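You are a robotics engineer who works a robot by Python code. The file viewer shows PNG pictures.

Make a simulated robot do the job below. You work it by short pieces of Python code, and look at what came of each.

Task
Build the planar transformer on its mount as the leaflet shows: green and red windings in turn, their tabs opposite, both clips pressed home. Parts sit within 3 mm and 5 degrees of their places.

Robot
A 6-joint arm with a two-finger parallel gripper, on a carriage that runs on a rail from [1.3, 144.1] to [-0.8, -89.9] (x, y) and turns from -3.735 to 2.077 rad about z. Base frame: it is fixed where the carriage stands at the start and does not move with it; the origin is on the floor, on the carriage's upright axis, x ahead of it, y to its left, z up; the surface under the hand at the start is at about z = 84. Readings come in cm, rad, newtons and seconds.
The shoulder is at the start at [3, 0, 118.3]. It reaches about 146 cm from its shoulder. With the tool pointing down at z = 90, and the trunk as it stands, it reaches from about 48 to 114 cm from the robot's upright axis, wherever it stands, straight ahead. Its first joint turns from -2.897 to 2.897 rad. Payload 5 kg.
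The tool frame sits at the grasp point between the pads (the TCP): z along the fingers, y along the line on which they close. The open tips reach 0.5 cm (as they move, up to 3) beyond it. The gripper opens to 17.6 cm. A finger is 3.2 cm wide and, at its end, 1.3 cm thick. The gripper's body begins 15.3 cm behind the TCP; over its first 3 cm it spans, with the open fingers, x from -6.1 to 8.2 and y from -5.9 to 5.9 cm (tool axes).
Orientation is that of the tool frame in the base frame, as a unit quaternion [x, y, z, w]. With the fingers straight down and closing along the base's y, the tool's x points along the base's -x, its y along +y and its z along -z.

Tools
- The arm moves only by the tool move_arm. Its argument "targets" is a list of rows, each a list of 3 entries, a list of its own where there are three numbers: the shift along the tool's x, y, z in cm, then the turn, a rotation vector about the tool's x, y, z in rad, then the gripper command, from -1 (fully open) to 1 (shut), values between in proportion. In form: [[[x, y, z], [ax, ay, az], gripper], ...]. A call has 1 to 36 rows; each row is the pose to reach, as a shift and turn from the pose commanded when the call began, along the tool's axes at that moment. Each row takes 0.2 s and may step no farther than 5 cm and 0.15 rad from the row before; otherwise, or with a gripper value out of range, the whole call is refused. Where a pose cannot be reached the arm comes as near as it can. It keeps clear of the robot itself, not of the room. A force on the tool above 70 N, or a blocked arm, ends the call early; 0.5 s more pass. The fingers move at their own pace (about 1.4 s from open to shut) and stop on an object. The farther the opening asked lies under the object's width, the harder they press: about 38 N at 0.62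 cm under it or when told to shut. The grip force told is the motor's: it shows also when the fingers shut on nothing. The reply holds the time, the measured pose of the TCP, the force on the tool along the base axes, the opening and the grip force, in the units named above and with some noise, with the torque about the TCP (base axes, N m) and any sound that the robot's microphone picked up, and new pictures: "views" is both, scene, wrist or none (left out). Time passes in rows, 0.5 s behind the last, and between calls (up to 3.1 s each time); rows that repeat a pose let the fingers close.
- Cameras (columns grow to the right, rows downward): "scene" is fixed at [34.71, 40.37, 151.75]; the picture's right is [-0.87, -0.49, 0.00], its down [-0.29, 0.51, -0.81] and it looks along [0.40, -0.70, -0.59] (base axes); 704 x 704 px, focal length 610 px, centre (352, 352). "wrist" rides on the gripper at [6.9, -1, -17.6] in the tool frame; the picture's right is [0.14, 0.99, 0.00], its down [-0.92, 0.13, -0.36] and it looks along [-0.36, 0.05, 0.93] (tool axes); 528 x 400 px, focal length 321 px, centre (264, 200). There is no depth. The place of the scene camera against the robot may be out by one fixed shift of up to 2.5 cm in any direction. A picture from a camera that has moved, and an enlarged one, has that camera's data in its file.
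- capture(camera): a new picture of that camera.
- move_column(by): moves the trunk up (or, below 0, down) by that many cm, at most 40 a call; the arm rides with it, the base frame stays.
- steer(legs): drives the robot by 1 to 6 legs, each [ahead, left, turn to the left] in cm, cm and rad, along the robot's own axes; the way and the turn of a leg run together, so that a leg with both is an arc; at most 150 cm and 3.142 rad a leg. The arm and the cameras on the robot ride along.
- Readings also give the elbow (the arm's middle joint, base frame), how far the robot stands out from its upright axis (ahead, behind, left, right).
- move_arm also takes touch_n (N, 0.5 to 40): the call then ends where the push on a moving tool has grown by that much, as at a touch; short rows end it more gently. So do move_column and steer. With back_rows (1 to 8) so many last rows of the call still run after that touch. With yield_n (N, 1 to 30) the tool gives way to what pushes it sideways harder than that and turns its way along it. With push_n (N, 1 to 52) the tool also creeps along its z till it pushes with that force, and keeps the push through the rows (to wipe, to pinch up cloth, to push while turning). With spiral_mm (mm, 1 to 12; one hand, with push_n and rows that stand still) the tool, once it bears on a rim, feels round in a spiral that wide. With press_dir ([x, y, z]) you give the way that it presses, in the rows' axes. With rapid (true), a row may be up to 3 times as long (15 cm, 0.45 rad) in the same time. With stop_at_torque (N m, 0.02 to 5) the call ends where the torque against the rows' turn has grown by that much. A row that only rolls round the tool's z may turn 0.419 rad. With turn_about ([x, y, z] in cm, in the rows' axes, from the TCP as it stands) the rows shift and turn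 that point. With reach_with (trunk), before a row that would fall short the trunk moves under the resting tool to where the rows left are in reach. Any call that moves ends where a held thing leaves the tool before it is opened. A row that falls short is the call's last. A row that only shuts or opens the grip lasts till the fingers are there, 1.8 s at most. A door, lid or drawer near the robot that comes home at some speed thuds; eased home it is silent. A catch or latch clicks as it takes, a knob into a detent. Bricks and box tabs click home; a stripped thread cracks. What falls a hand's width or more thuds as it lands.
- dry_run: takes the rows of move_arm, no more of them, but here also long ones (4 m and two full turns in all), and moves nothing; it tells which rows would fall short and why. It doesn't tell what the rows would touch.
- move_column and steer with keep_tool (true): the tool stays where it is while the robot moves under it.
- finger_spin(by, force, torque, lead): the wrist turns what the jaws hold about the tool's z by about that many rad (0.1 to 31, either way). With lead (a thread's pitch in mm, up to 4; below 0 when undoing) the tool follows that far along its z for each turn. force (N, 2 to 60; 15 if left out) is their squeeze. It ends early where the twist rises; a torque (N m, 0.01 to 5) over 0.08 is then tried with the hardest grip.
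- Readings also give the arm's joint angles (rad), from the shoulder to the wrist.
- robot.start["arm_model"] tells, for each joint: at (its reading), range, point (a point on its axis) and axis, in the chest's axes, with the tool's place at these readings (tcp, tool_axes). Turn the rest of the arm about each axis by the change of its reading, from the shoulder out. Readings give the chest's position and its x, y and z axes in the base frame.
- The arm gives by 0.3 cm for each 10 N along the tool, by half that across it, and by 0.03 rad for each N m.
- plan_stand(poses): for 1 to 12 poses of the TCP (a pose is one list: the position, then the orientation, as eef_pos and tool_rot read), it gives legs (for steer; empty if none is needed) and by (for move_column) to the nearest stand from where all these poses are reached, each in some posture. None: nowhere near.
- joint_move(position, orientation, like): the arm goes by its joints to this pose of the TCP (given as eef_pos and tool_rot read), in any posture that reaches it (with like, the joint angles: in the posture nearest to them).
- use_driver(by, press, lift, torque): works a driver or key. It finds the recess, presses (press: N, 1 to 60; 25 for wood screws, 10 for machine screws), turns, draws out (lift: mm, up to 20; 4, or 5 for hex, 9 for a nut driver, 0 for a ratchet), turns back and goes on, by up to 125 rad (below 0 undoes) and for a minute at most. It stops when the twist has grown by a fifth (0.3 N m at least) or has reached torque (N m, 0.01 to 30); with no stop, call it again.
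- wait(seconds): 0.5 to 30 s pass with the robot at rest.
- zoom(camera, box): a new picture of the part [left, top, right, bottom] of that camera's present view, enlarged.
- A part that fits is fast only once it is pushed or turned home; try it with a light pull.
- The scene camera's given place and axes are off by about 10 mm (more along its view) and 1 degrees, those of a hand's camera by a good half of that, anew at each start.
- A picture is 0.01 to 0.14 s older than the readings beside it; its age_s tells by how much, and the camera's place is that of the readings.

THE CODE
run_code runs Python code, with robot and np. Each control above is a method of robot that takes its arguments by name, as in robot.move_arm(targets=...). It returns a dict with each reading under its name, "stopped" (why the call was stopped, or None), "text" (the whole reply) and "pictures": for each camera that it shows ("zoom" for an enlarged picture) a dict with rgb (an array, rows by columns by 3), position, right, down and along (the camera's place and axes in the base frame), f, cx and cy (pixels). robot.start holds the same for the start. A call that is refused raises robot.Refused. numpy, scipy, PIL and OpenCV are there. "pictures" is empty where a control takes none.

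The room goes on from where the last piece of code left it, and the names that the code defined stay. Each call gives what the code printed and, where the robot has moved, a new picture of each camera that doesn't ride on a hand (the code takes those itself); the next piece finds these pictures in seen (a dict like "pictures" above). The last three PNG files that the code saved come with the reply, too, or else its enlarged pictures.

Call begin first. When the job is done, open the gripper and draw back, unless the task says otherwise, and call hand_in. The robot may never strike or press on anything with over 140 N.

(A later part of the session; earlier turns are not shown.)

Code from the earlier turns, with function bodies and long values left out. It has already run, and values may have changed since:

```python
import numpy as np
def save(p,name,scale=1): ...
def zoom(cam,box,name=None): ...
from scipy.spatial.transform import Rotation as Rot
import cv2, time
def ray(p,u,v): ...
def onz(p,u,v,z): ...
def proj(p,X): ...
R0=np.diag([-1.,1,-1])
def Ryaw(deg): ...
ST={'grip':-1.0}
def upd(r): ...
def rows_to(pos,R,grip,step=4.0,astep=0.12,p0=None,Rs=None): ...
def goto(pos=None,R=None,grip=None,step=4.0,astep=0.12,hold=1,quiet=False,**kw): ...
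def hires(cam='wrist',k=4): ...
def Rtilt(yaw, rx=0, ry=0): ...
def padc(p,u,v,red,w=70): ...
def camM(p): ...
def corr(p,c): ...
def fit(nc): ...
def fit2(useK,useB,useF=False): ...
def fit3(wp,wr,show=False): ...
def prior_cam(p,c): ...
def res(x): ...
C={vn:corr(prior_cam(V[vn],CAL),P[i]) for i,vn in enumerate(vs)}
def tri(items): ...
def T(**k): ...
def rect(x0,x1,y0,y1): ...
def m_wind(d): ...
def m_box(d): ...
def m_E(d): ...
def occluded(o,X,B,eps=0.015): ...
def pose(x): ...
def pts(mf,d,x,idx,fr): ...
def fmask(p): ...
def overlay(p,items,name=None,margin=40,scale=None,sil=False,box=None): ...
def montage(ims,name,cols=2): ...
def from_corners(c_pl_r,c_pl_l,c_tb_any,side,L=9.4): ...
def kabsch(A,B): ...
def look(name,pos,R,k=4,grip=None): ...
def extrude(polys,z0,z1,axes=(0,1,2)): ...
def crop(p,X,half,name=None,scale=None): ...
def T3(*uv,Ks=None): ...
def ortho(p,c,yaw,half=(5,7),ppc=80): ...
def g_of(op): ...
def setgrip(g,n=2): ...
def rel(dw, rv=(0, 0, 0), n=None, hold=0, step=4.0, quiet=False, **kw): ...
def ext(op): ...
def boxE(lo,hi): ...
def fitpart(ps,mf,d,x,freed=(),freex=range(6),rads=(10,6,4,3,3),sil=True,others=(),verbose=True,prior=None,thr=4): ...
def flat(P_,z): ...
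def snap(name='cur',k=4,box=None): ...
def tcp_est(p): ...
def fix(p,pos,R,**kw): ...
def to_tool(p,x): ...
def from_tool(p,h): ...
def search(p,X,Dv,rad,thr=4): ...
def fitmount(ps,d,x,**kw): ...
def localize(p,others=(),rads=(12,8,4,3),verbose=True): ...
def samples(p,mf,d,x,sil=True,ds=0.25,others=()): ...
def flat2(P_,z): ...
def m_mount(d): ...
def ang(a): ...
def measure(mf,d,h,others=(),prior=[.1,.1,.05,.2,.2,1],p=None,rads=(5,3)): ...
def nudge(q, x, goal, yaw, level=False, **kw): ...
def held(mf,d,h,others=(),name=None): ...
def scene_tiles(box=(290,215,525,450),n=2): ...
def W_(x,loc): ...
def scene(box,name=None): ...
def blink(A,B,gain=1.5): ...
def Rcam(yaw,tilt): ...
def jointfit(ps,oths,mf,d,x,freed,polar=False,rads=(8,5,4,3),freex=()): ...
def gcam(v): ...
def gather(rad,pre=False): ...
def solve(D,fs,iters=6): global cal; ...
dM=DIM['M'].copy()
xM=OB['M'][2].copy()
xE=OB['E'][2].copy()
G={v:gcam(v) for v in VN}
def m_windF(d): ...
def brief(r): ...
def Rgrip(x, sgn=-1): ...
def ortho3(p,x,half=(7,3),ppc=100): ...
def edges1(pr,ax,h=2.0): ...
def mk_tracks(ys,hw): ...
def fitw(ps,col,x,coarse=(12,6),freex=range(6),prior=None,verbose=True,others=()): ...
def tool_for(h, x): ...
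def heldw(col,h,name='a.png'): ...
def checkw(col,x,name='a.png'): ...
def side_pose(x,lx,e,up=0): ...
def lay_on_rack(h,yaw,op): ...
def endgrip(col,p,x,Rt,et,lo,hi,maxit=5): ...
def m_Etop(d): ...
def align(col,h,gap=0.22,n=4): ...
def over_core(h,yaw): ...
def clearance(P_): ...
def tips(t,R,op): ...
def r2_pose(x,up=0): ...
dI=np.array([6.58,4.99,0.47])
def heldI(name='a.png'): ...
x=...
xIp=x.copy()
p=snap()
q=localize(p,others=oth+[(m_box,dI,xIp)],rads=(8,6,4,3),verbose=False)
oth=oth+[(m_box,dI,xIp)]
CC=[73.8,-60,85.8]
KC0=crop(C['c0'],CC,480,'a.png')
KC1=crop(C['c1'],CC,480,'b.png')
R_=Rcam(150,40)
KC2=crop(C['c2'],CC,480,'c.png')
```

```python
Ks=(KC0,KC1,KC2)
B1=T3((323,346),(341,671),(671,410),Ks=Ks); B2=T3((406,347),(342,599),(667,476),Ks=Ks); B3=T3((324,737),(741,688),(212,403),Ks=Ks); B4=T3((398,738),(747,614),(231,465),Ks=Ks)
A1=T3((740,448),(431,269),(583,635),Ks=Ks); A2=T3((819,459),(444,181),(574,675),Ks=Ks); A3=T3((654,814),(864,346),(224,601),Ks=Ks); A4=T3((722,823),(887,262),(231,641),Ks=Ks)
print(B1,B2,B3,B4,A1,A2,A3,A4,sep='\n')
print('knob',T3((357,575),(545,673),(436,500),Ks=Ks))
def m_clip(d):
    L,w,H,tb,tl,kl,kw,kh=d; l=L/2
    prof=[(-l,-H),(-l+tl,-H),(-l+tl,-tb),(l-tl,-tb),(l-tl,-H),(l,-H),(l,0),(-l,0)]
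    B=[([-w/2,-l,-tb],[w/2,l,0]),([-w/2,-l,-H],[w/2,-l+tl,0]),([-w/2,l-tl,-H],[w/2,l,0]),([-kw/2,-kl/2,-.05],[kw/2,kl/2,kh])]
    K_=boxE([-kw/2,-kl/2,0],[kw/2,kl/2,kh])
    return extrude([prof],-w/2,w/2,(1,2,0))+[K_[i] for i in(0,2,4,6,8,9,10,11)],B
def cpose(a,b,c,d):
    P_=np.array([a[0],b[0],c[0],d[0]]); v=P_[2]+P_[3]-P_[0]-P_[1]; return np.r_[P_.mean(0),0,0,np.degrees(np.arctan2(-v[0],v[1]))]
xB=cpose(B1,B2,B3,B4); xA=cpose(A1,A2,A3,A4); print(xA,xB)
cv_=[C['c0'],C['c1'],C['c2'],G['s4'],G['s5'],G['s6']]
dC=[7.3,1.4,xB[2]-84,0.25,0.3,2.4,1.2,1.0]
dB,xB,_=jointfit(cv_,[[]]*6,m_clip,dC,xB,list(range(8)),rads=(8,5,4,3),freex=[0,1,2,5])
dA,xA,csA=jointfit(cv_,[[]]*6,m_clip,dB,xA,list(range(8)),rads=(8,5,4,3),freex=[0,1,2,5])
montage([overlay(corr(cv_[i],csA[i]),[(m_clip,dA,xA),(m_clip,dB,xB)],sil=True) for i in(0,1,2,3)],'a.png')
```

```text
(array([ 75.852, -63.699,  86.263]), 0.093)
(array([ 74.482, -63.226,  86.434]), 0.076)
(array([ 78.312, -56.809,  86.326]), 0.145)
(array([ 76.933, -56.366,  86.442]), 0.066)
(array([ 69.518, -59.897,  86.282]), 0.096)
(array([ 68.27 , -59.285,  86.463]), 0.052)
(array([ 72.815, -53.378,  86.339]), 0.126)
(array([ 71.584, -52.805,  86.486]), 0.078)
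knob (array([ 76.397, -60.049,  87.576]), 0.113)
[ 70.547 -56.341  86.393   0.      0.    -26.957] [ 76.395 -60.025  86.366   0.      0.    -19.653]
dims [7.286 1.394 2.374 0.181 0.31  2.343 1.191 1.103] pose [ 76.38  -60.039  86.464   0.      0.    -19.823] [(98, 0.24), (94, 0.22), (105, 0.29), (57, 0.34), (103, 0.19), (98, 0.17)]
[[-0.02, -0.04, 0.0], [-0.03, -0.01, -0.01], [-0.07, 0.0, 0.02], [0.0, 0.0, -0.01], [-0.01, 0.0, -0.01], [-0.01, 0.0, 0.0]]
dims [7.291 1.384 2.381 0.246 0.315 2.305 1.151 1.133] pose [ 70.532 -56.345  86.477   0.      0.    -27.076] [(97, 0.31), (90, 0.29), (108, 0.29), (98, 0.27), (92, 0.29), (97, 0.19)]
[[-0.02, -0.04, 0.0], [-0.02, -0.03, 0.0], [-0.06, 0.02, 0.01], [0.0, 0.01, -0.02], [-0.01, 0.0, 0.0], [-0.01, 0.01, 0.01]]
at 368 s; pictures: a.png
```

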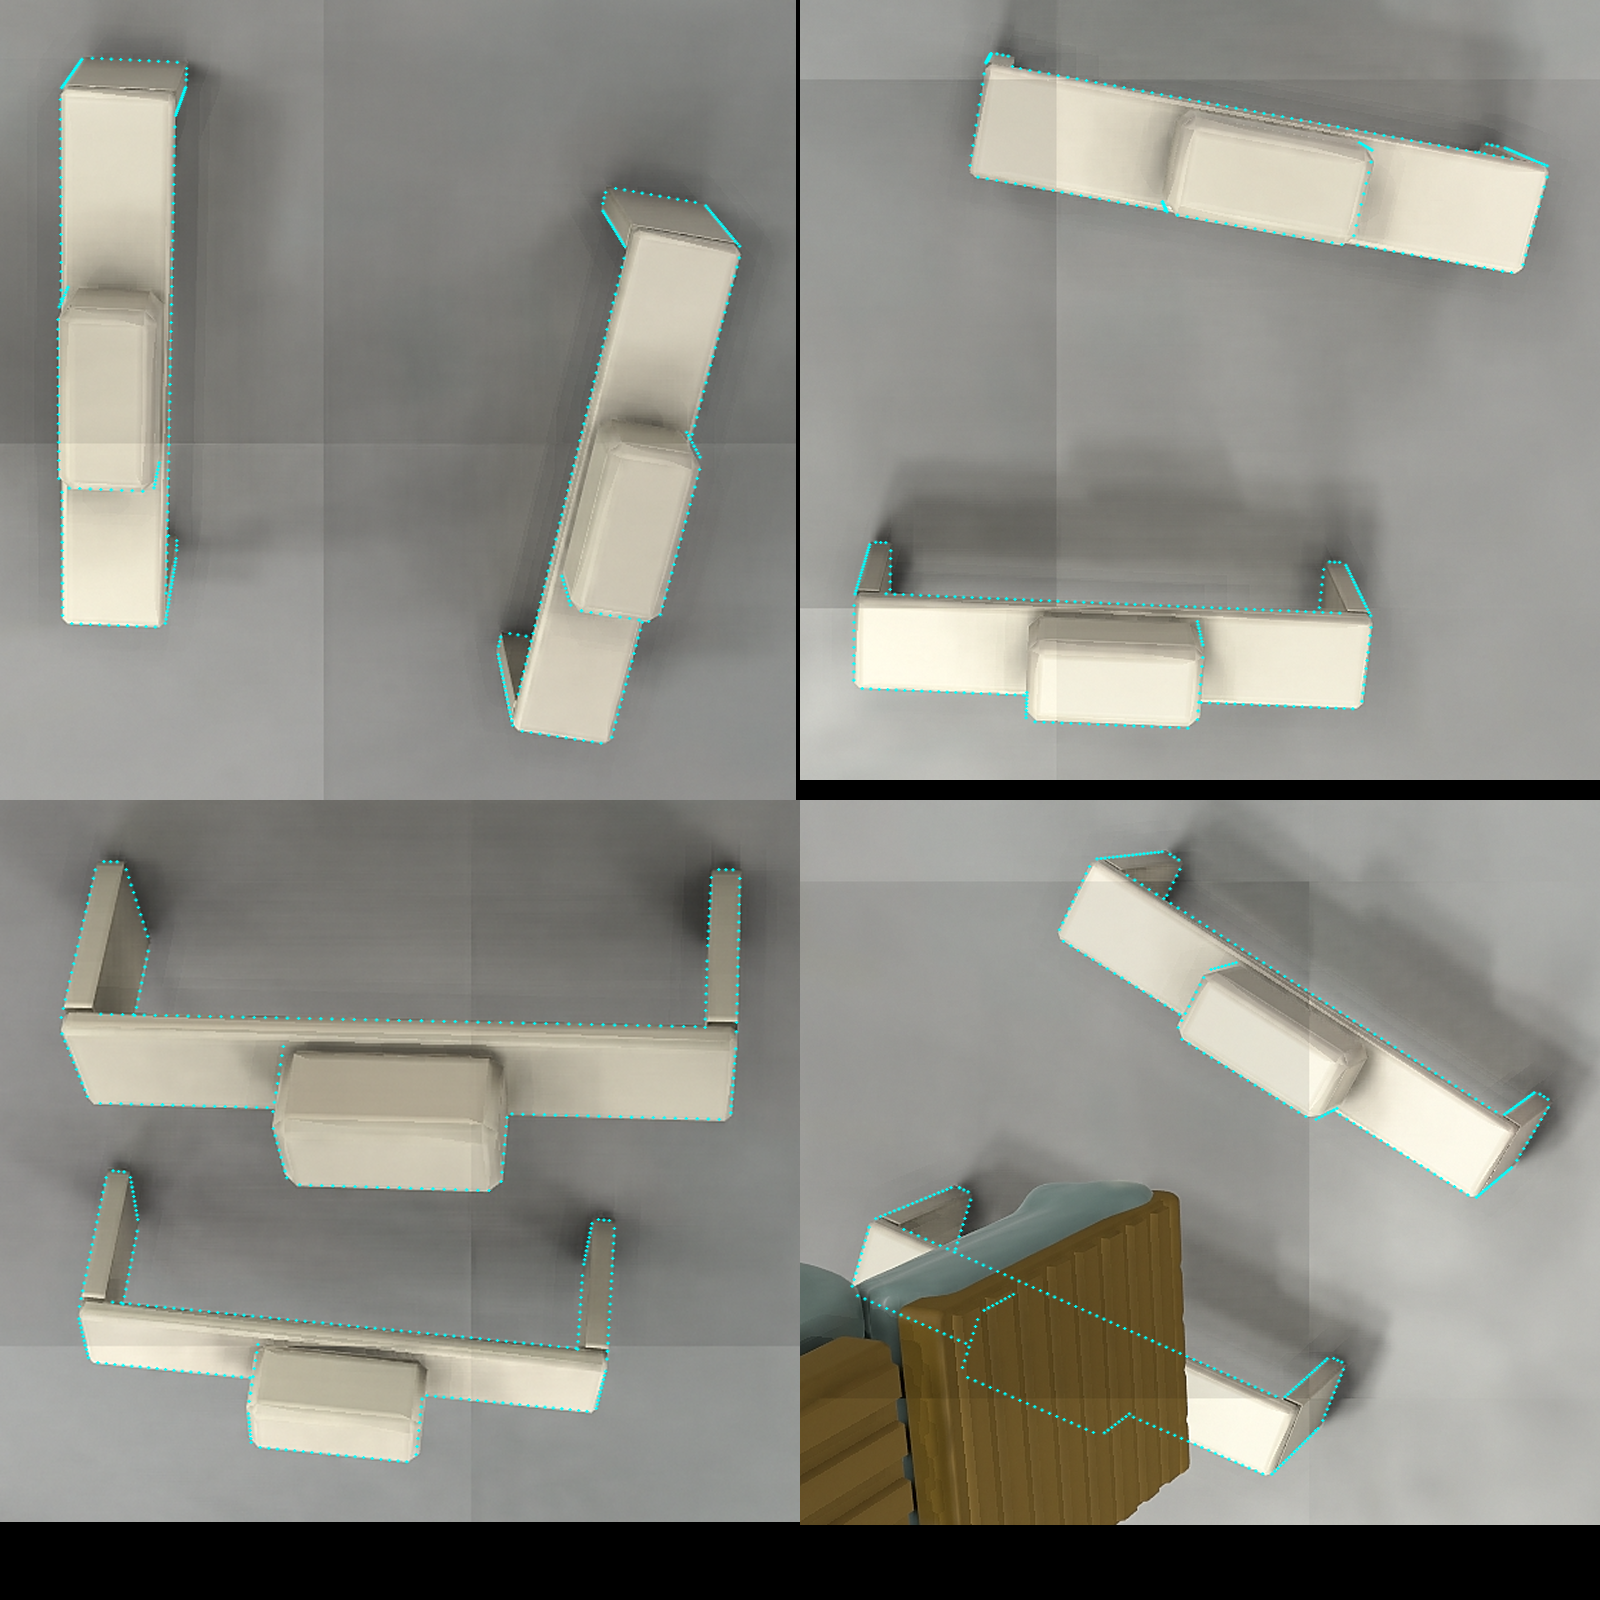

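```python
dC=np.array([7.29,1.39,2.38,0.22,0.312,2.33,1.17,1.12])
ims=[]
for v in('m0','m2'):
    o=ortho(G[v],xM[:3],xM[5],(3.2,4.5),100); g_=o.mean(2); ax=(np.arange(640)+.5)/100-3.2
    for yy in(-3.58,3.58):
        c=int((yy+4.5)*100); print(v,yy,edges1(g_[:,c-6:c+6].mean(1),ax,2.5))
goto([74,-58,97],Ryaw(100),quiet=True); goto([xA[0],xA[1],95],Ryaw(xA[5]),grip=g_of(3.8),quiet=True)
goto([xA[0],xA[1],91.5],Ryaw(xA[5]),step=2,hold=1)
p=snap(); _,x=fitpart([p],m_clip,dC,xA,freex=[0,1,2,5],rads=(12,8,4,3),prior=[1,1,.07,1,1,3]); overlay(p,[(m_clip,dC,x)],'a.png',margin=150,sil=True)
```

```text
m0 -3.58 [-3.021, -2.63, -2.534, -2.473, -2.231, -2.136, -2.09, -0.766, -0.728, -0.647, -0.575, -0.533, 0.565, 0.666, 1.952, 2.024, 2.146, 2.222, 2.464, 2.539, 2.621, 3.013, 3.086]
m0 3.58 [-3.081, -3.022, -2.979, -2.667, -2.629, -2.536, -2.473, -2.431, -2.267, -2.229, -2.133, -0.645, -0.575, -0.536, 0.567, 0.611, 0.653, 2.142, 2.221, 2.465, 2.536, 2.622, 2.662, 3.012, 3.085]
m2 -3.58 [-3.126, -3.086, -3.022, -2.627, -2.582, -2.541, -2.473, -2.436, -2.228, -2.181, -2.14, -0.654, -0.615, -0.574, -0.534, 0.568, 0.605, 0.643, 0.805, 2.132, 2.178, 2.222, 2.263, 2.425, 2.466, 2.532, 2.622, 2.664, 2.974, 3.016, 3.077]
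m2 3.58 [-3.09, -3.021, -2.628, -2.542, -2.473, -2.228, -2.123, -0.761, -0.717, -0.654, -0.574, -0.296, 0.568, 0.641, 2.024, 2.092, 2.135, 2.224, 2.466, 2.53, 2.624, 3.016, 3.083]
t 375.8 pos [70.51, -56.35, 91.61] rpy [ -0.1   0.1 -26.7] F [0.4, 0.7, 0.7] T [0.01, -0.05, 0.05] open 3.83 ff 0.0 []
 pose [ 70.5   -56.311  86.446   0.      0.    -27.095] n 75 med 0.38 in 0.91
at 376 s; pictures: scene, a.png
```

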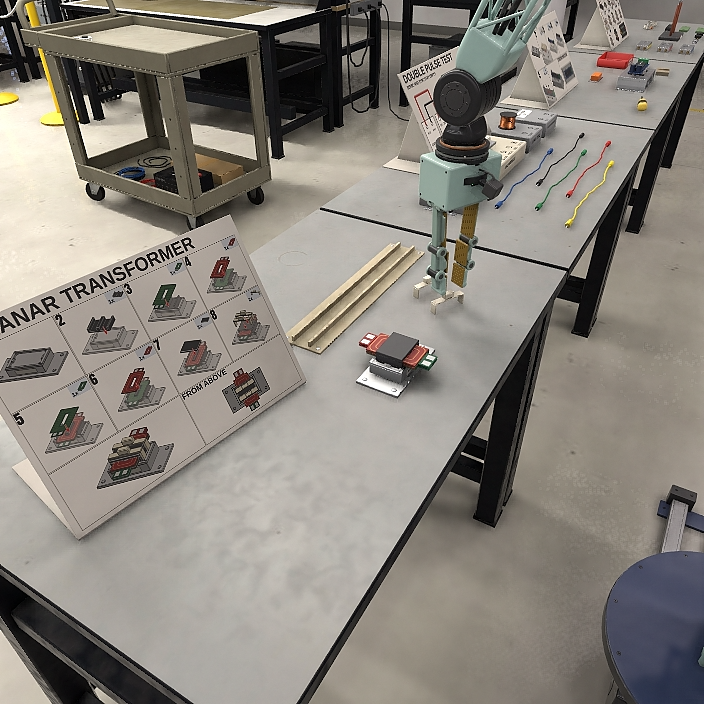

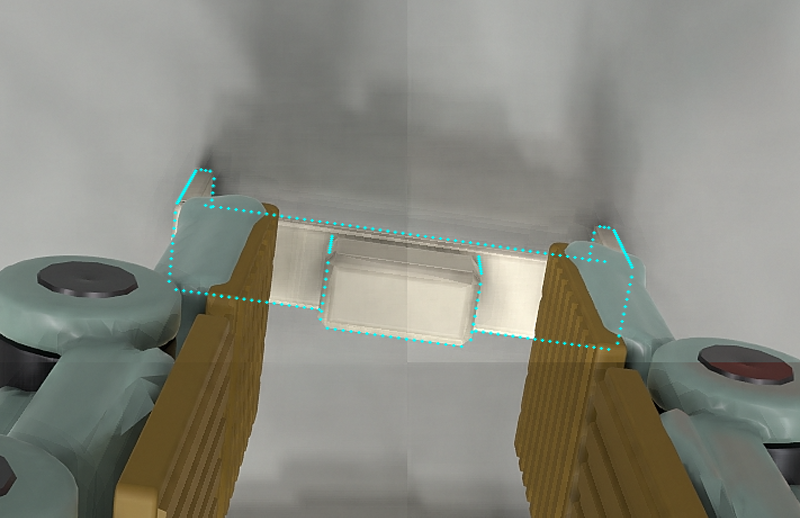

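```python
def fmask(p):
    if 'fm' not in p:
        h=cv2.cvtColor(cv2.GaussianBlur(p['rgb'],(0,0),1.5),cv2.COLOR_RGB2HSV)
        m=((h[...,0]>=16)&(h[...,0]<=26)&(h[...,1]>140)).astype(np.uint8); m=cv2.morphologyEx(m,cv2.MORPH_OPEN,np.ones((11,11),np.uint8))
        t=((h[...,0]>=62)&(h[...,0]<=98)&(h[...,1]>22)&(h[...,1]<100)&(h[...,2]>50)).astype(np.uint8); t=cv2.morphologyEx(t,cv2.MORPH_OPEN,np.ones((9,9),np.uint8))
        p['fm']=cv2.dilate(m|t,np.ones((15,15),np.uint8))>0
    return p['fm']
def pickclip(p,x):
    fix(p,[x[0],x[1],90.1],Ryaw(x[5]),step=0.5,hold=1,touch_n=2.5)
    setgrip(g_of(3.1),2)
    p=snap(); _,x=fitpart([p],m_clip,dC,x,freex=[0,1,2,5],rads=(12,8,4,3),prior=[1,1,.07,1,1,3]); h=to_tool(p,x); print('in tool',h[1])
    assert np.abs(h[1][:2]).max()<0.3 and ST['q'][0]>25
    rel(ST['R']@[h[1][0]*.7,h[1][1]*.7,0],n=1,quiet=True)
    rel([0,0,-1.0],n=13,touch_n=2.0)
    p=snap(); _,x=fitpart([p],m_clip,dC,x,freex=[0,1,2,5],rads=(12,8,4,3),prior=[1,1,.07,1,1,3]); h=to_tool(p,x); print('in tool',h[1],ext(3.1))
    r=setgrip(g_of(1.9),4); brief(r)
    if r['finger_force']>12: rel([0,0,2],step=0.5,hold=1)
    p=snap(); _,x=fitpart([p],m_clip,dC,from_tool(p,h),rads=(12,8,4,3),prior=[1,1,.1,1,1,3]); h=to_tool(p,x); print('in tool',h[1],Rot.from_matrix(R0@h[0]).as_euler('xyz',degrees=True))
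    overlay(p,[(m_clip,dC,x)],'a.png',margin=80,sil=True,scale=1.8); return p,h
p,hC=pickclip(p,x)
```

```text
t 377.5 pos [70.61, -56.18, 90.2] rpy [ -0.2   0.1 -27.2] F [-0.1, -1.0, 0.2] T [0.05, -0.01, 0.01] open 3.83 ff 0.1 []
 pose [ 70.567 -56.32   86.476   0.      0.    -27.038] n 55 med 0.51 in 0.89
in tool [-0.164 -0.105  3.608]
t 381.7 pos [70.6, -56.23, 89.52] rpy [ -0.2   0.1 -27.2] F [0.8, 0.7, 0.1] T [0.03, -0.01, 0.0] open 3.04 ff 0.0 ['stopped in row 10: the force on the tool changed by as much as was asked; the commanded pose now lies on the r']
 pose [ 70.58  -56.302  86.439   0.      0.    -27.087] n 55 med 0.43 in 0.91
in tool [-0.006  0.015  3.028] 2.9318972727460966
t 383.6 pos [70.59, -56.25, 89.54] rpy [ -0.3   0.2 -27.2] F [-0.01, 0.03, 0.09] T [0.0, 0.01, -0.01] open 2.38 ff 24.4 []
t 384.9 pos [70.56, -56.17, 91.42] rpy [ -0.2   0.1 -27.2] F [-0.6, 0.5, 0.6] T [0.01, -0.01, 0.0] open 2.38 ff 24.0 []
 pose [ 70.56  -56.286  88.27    0.376   0.114 -27.012] n 48 med 0.25 in 0.96
in tool [-0.043  0.027  3.12 ] [ 0.607 -0.013  0.15 ]
at 385 s; pictures: scene, a.png
```

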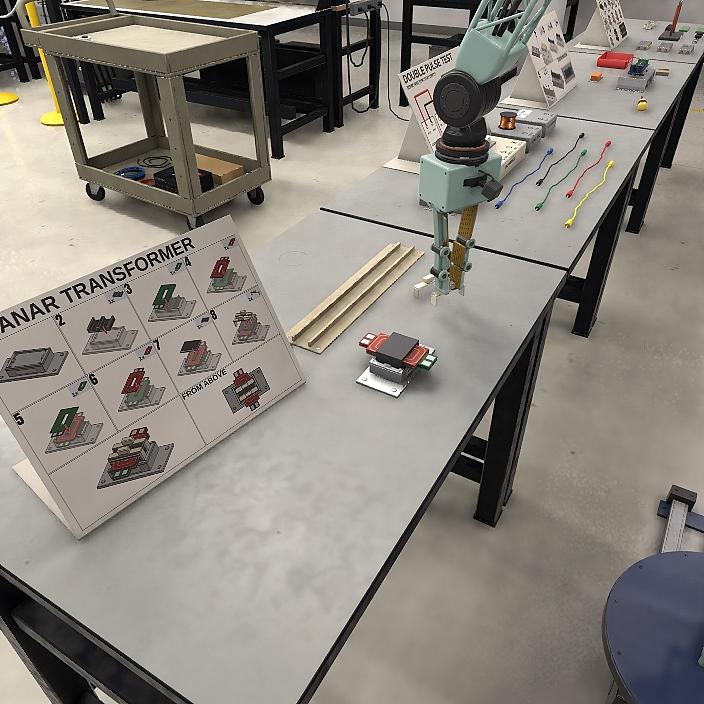

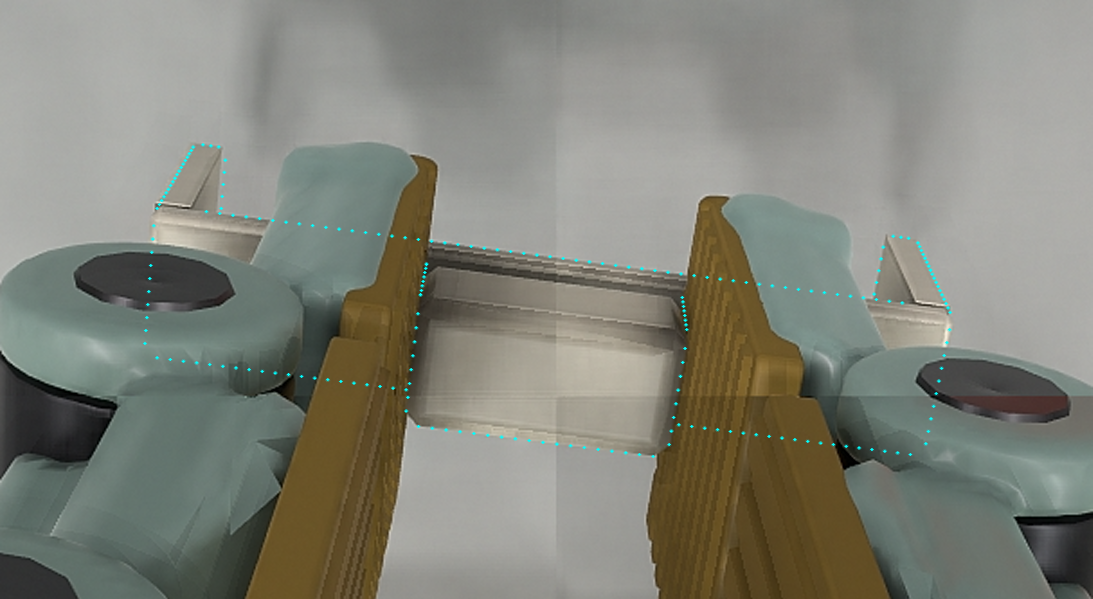

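```python
def refit_h(p,h):
    h=(R0.T@np.eye(3),np.array([h[1][0],h[1][1],3.02])); x=from_tool(p,h)
    _,x=fitpart([p],m_clip,dC,x,rads=(5,3,3),prior=[1,1,.01,.3,.3,1]); h=to_tool(p,x); print('in tool',h[1],Rot.from_matrix(R0@h[0]).as_euler('xyz',degrees=True)); return h
hC=refit_h(p,hC)
ZP=88.78
def clip_goal(side,gap): 
    g=W_(xM,[1.39*side,0.065,0]); return np.array([g[0],g[1],ZP+2.46+gap,0,0,xM[5]])
def heldC(side,name='a.png',box=None):
    p=snap(); x=from_tool(p,hC); q=localize(p,others=oth+[(m_clip,dC,x)],rads=(8,6,4,3),verbose=False); qq=ST['q']; x=from_tool(q,hC)
    _,x2=fitpart([q],m_clip,dC,x,freex=[0,1,3,5],rads=(4,3),prior=[.1,.1,.1,1,1,1],verbose=False)
    g=clip_goal(side,0); foot=W_(x,[0,0,-2.4])
    print('foot offset',(foot[:2]-g[:2]).round(3),'foot-plate',round(x[2]-g[2],3),'tilt',x[3:5].round(2),'yaw',round(x[5]-g[5],2),'refit',(x2-x)[[0,1,3,5]].round(2),np.round(qq,2),'F',ST['r']['mean force'])
    overlay(q,[(m_clip,dC,x),(m_mount,dM,xM),(m_box,dI,xIp)],name,margin=20,scale=1.3,sil=True); return q,x,foot[:2]-g[:2]
rel([0,0,6],step=1.5,quiet=True)
t_,R_=tool_for(hC,clip_goal(1,0.7)); goto(t_+[0,0,2],R_,step=2.5,astep=0.08,quiet=True); goto(t_,R_,step=1,hold=1)
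q,x,off=heldC(1)
_,xp=fitpart([q],m_box,dI,xIp,freex=[0,1,5],rads=(6,4,3),others=[(m_clip,dC,x)]); print(xp-xIp)
```

```text
pose [ 70.532 -56.271  88.368  -0.17    0.026 -27.188] n 48 med 0.37 in 0.85
in tool [-0.011  0.028  3.023] [ 0.062 -0.099 -0.027]
t 390.0 pos [72.18, -34.55, 95.1] rpy [ 0.5 -0.2 -0.6] F [-0.3, -1.2, -0.3] T [0.01, -0.01, -0.01] open 2.38 ff 24.6 []
foot offset [ 0.1   -0.046] foot-plate 0.77 tilt [ 0.43 -0.22] yaw 0.06 refit [-0.01 -0.02  0.32  0.15] [329.     0.18   1.  ] F [0.13, -0.05, 0.53]
 pose [ 70.668 -34.465  88.76   -0.164   0.371  89.517] n 62 med 0.17 in 0.76
[-0.008  0.015  0.     0.     0.    -0.011]
at 391 s; pictures: scene, a.png
```

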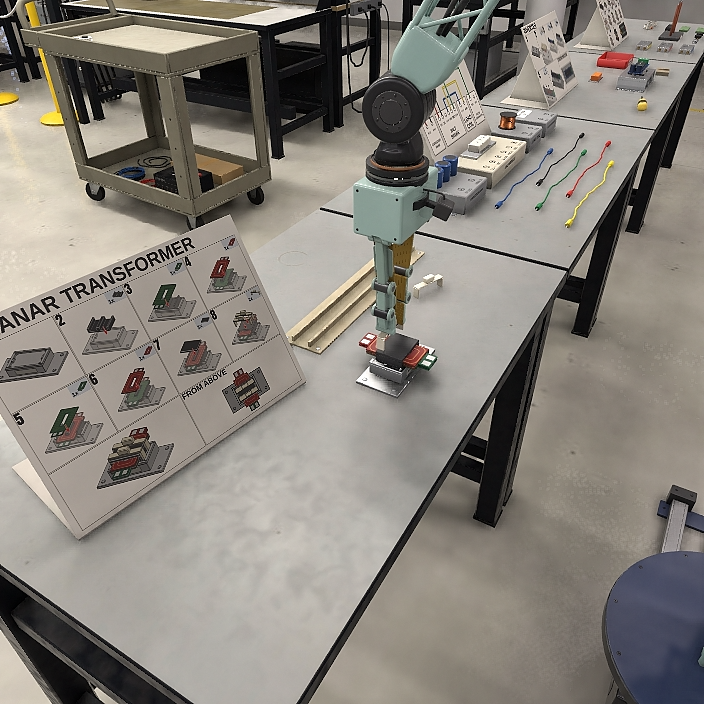

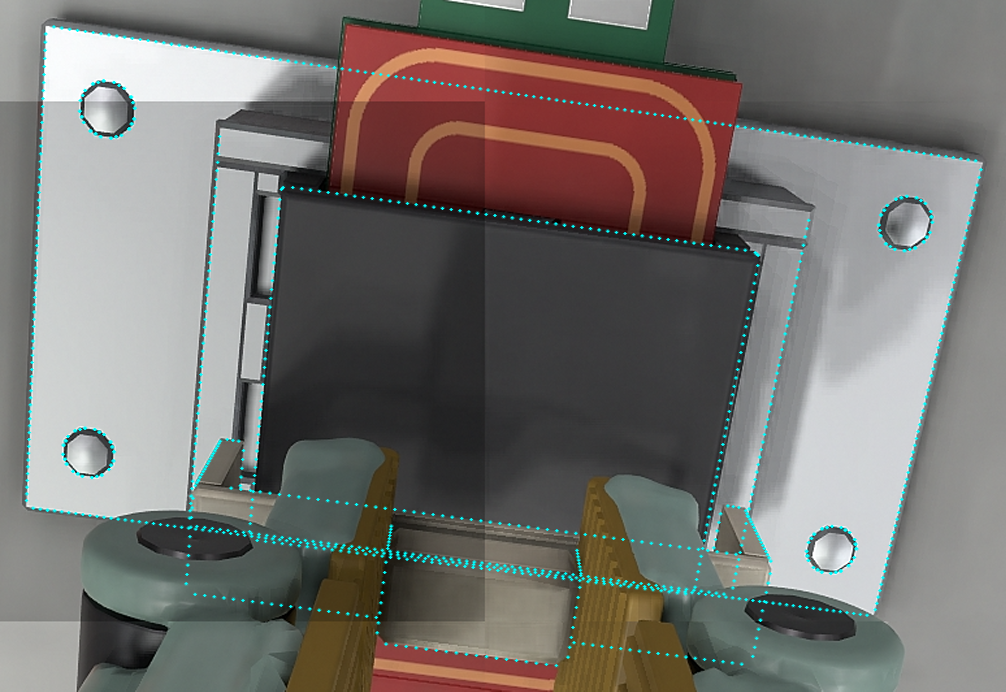

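```python
def clip_goal(side,gap): 
    g=W_(xM,[1.39*side,0.08,0]); return np.array([g[0],g[1],ZP+2.46+gap,0,0,xM[5]])
def alignC(side,q,x,off,gap=0.2):
    g=clip_goal(side,gap); rv=np.radians([-x[3],-x[4],g[5]-x[5]]); t=tcp_est(q)[0]; foot=W_(x,[0,0,-2.4])
    rel(np.r_[g[:2]-foot[:2],g[2]-x[2]]-np.cross(rv,foot-t),rv,step=0.3,hold=1,quiet=True); q,x,off=heldC(side)
    cum=np.zeros(2); M=[]
    for i in range(4):
        dz=g[2]-x[2]; M.append(off-cum); est=np.mean(M,0)+cum
        if i>=1 and np.abs(est).max()<0.025 and np.abs(off).max()<0.05 and abs(dz)<0.12: break
        rel(np.r_[-est,dz if abs(dz)>0.1 else 0],step=0.3,hold=1,quiet=True); cum=cum-est; q,x,off=heldC(side)
    else: M.append(off-cum); est=np.mean(M,0)+cum
    print('commanded offset',est); return q,x,off
q,x,off=alignC(1,q,x,off)
scene([365,315,425,375],'b.png')
```

```text
foot offset [-0.014  0.026] foot-plate 0.082 tilt [0.22 0.22] yaw 0.07 refit [-0.01 -0.02  0.37  0.18] [326.     0.21   1.  ] F [0.06, -0.15, -0.41]
foot offset [-0.004  0.031] foot-plate 0.226 tilt [0.2 0.2] yaw 0.07 refit [-0.01 -0.02  0.26  0.2 ] [327.     0.19   1.  ] F [0.24, 0.32, -0.1]
commanded offset [-0.002  0.016]
at 393 s; pictures: scene, a.png, b.png
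```

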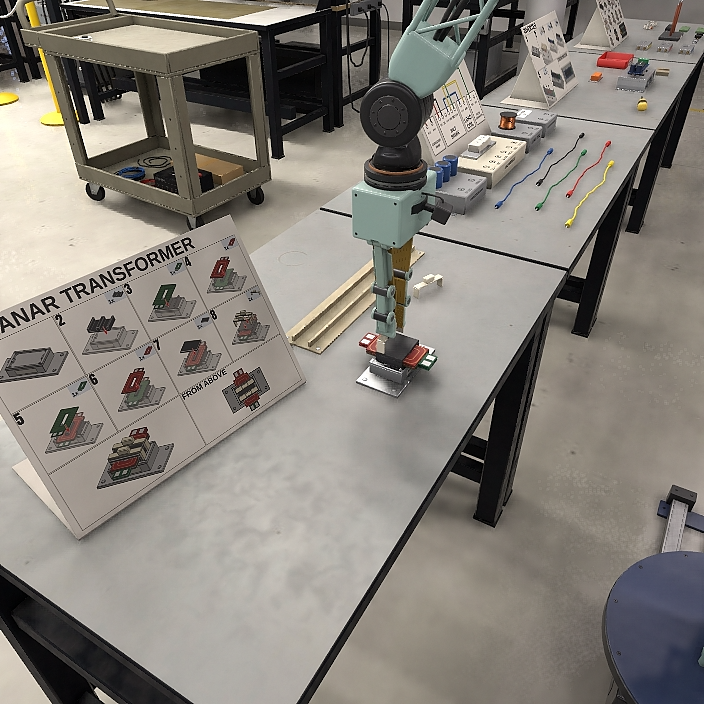

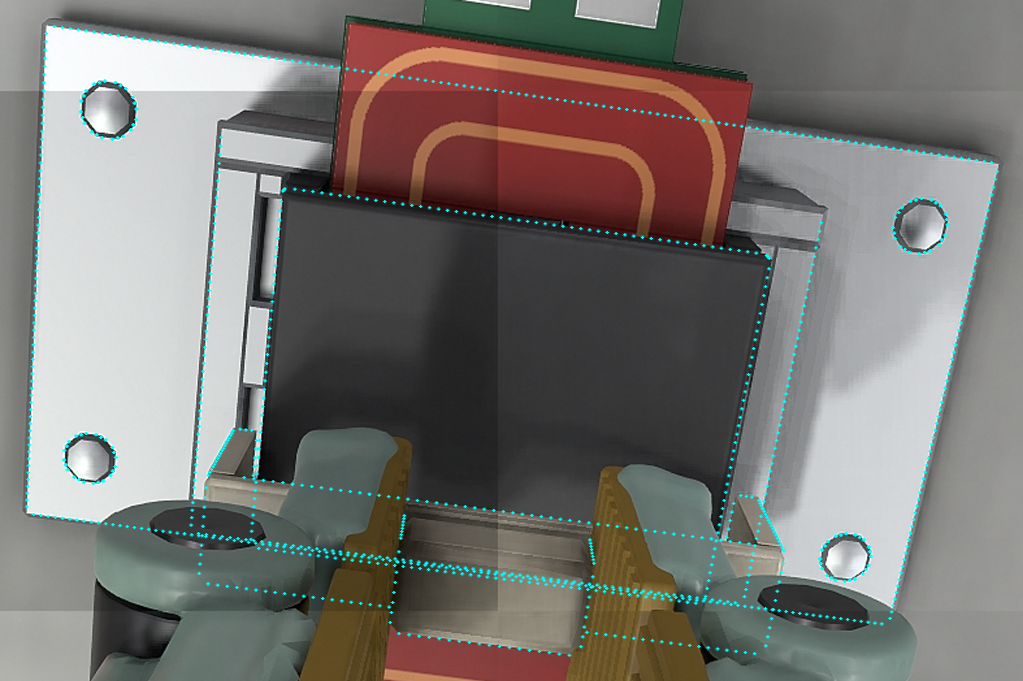

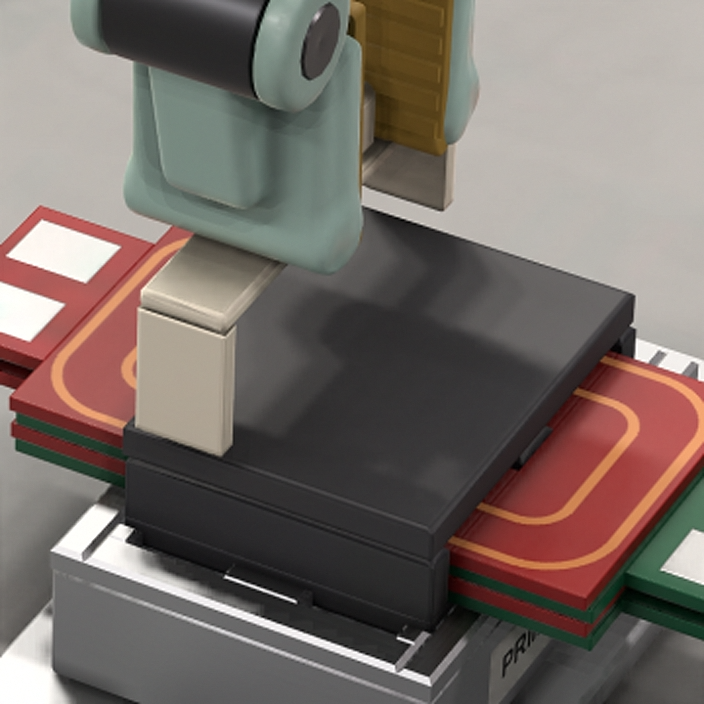

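```python
rel([0,0,-1.4],n=18,hold=1,touch_n=2.5)
q,x,off=heldC(1); scene([365,315,425,375],'b.png')
```

```text
t 397.0 pos [72.12, -34.49, 92.89] rpy [ 0.1  0.2 -0.5] F [0.6, -1.6, -0.3] T [-0.04, 0.02, -0.02] open 2.38 ff 24.4 []
foot offset [0.021 0.004] foot-plate -1.251 tilt [0.25 0.16] yaw 0.08 refit [-0.01 -0.02  0.47  0.19] [303.     0.28   1.  ] F [-0.13, -0.56, 0.28]
at 398 s; pictures: scene, a.png, b.png
```

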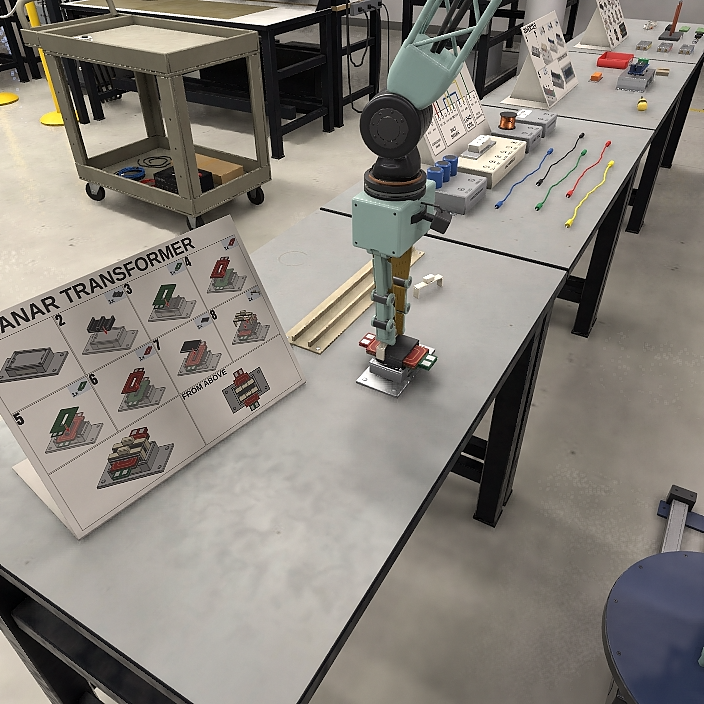

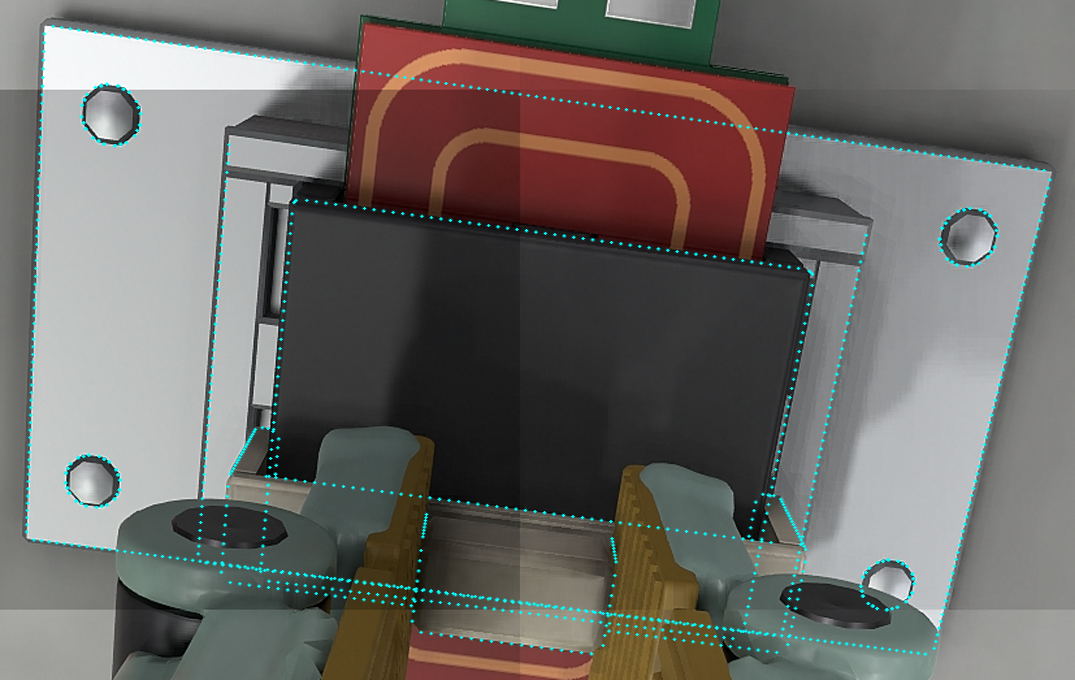

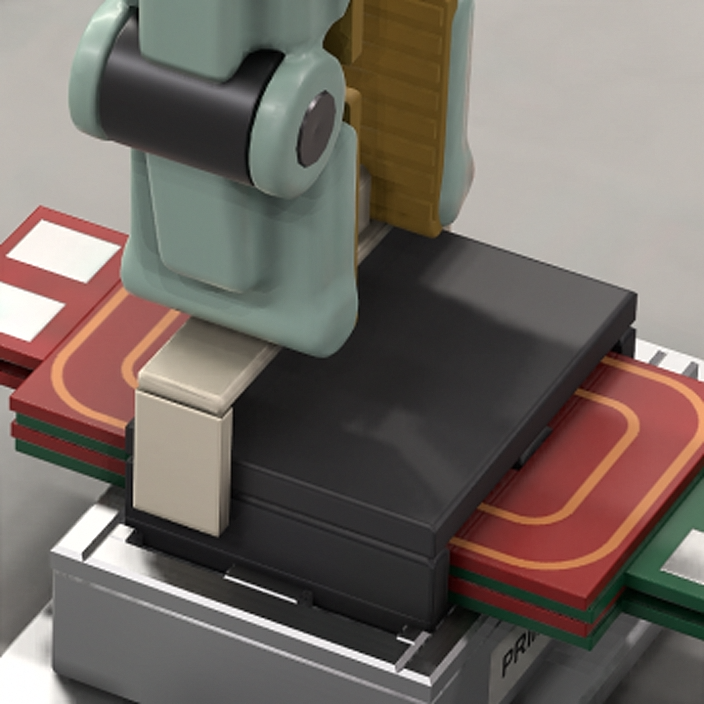

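```python
rel([0,-0.02,0],n=1,quiet=True)
r=rel([0,0,-1.3],n=17,hold=1,touch_n=3)
q,x,off=heldC(1); scene([365,315,425,375],'b.png')
```

```text
t 400.8 pos [72.06, -34.49, 92.44] rpy [ 0.1  0.2 -0.5] F [-0.3, 0.3, -0.1] T [0.0, 0.01, 0.03] open 2.38 ff 24.4 ['stopped in row 12: the force on the tool changed by as much as was asked; the commanded pose now lies on the r']
foot offset [-0.012  0.008] foot-plate -1.956 tilt [0.23 0.17] yaw 0.08 refit [-0.01 -0.02  0.46  0.24] [299.     0.22   1.  ] F [-0.4, -0.47, 0.62]
at 401 s; pictures: scene, a.png, b.png
```

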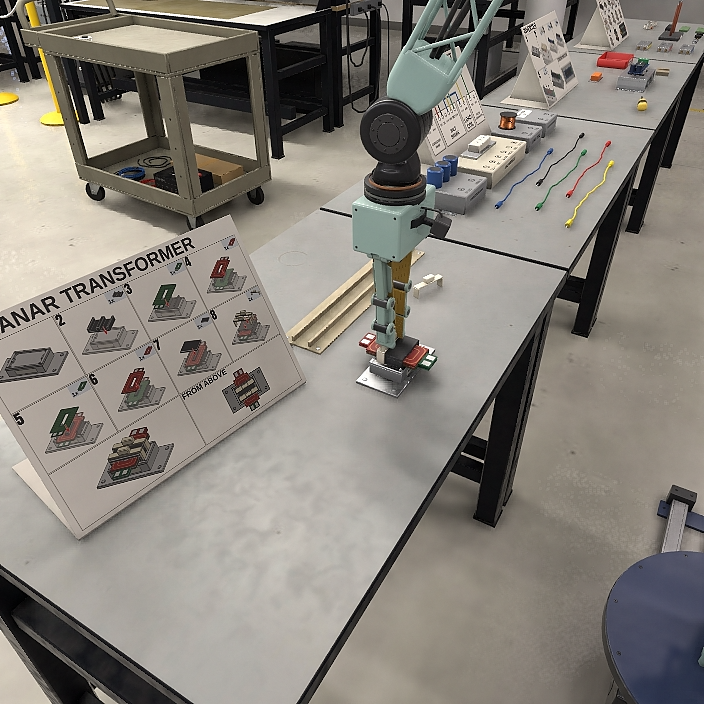

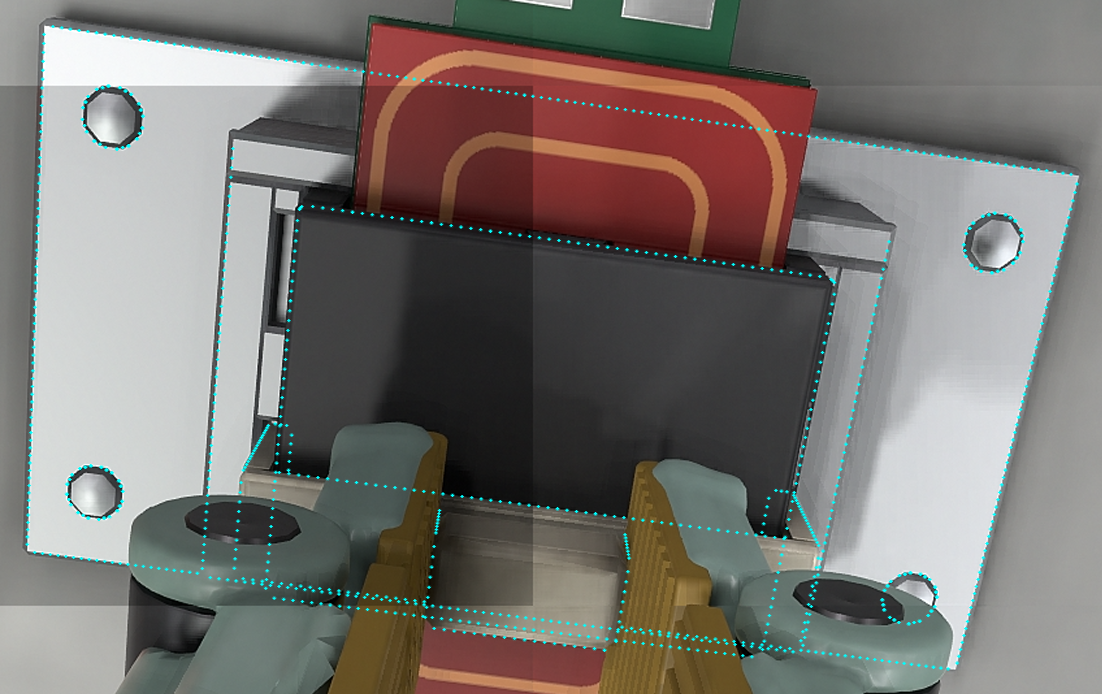

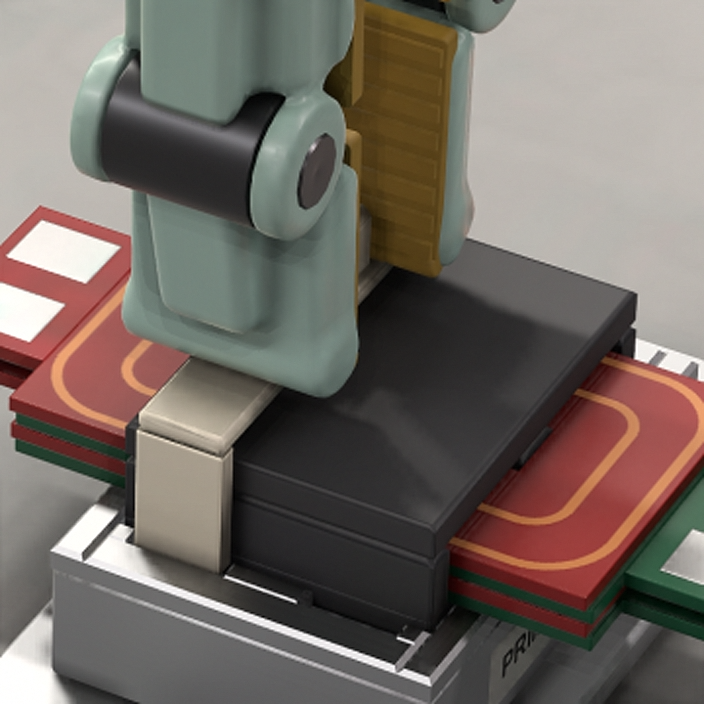

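```python
def press(maxF=30,step=0.12,n=14):
    for i in range(n):
        r=rel([0,0,-step],n=1,hold=2)
        if 'click' in r['text'].lower() or r['mean force'][2]>maxF or r['stopped']: break
    return r
r=press(22)
q,x,off=heldC(1); scene([365,315,425,375],'b.png')
```

```text
t 401.9 pos [72.07, -34.51, 92.42] rpy [ 0.2  0.2 -0.5] F [-0.04, -0.78, 2.18] T [0.03, 0.04, 0.03] open 2.38 ff 24.2 []
t 402.6 pos [72.01, -34.58, 92.13] rpy [-0.2  0.3 -0.5] F [-0.19, -1.6, 1.55] T [-0.27, -0.05, -0.04] open 2.38 ff 24.3 ['heard: snap']
t 403.3 pos [72.01, -34.58, 92.13] rpy [-0.1  0.3 -0.5] F [0.88, -0.48, 2.59] T [-0.13, -0.01, -0.02] open 2.38 ff 25.3 []
t 404.0 pos [72.01, -34.58, 92.13] rpy [-0.1  0.3 -0.5] F [-0.18, 0.22, 5.74] T [-0.18, 0.02, -0.01] open 2.38 ff 23.9 []
t 404.7 pos [72.01, -34.58, 92.13] rpy [-0.1  0.3 -0.5] F [-1.11, -0.13, 10.73] T [-0.11, 0.05, -0.02] open 2.38 ff 24.6 []
t 405.4 pos [72.01, -34.58, 92.13] rpy [-0.1  0.3 -0.5] F [-0.89, -0.46, 13.33] T [-0.13, 0.04, 0.01] open 2.38 ff 24.3 []
t 406.1 pos [72.01, -34.58, 92.13] rpy [-0.2  0.2 -0.5] F [-0.11, -2.78, 15.4] T [-0.21, 0.05, -0.01] open 2.38 ff 24.0 []
t 406.8 pos [72.01, -34.58, 92.13] rpy [-0.1  0.3 -0.5] F [-1.57, -1.22, 17.77] T [-0.18, 0.08, -0.04] open 2.38 ff 24.2 []
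t 407.5 pos [72.01, -34.58, 92.13] rpy [-0.1  0.3 -0.5] F [-2.25, -0.55, 20.69] T [-0.13, 0.08, -0.02] open 2.38 ff 24.6 []
t 408.2 pos [72.01, -34.58, 92.12] rpy [-0.   0.2 -0.6] F [-1.92, -0.55, 24.81] T [-0.12, 0.08, -0.02] open 2.38 ff 24.0 []
foot offset [ 0.009 -0.062] foot-plate -2.17 tilt [0.03 0.1 ] yaw 0.04 refit [-0.   -0.02  0.01  0.11] [299.     0.23   1.  ] F [-2.34, -0.48, 25.59]
at 409 s; pictures: scene, a.png, b.png
```

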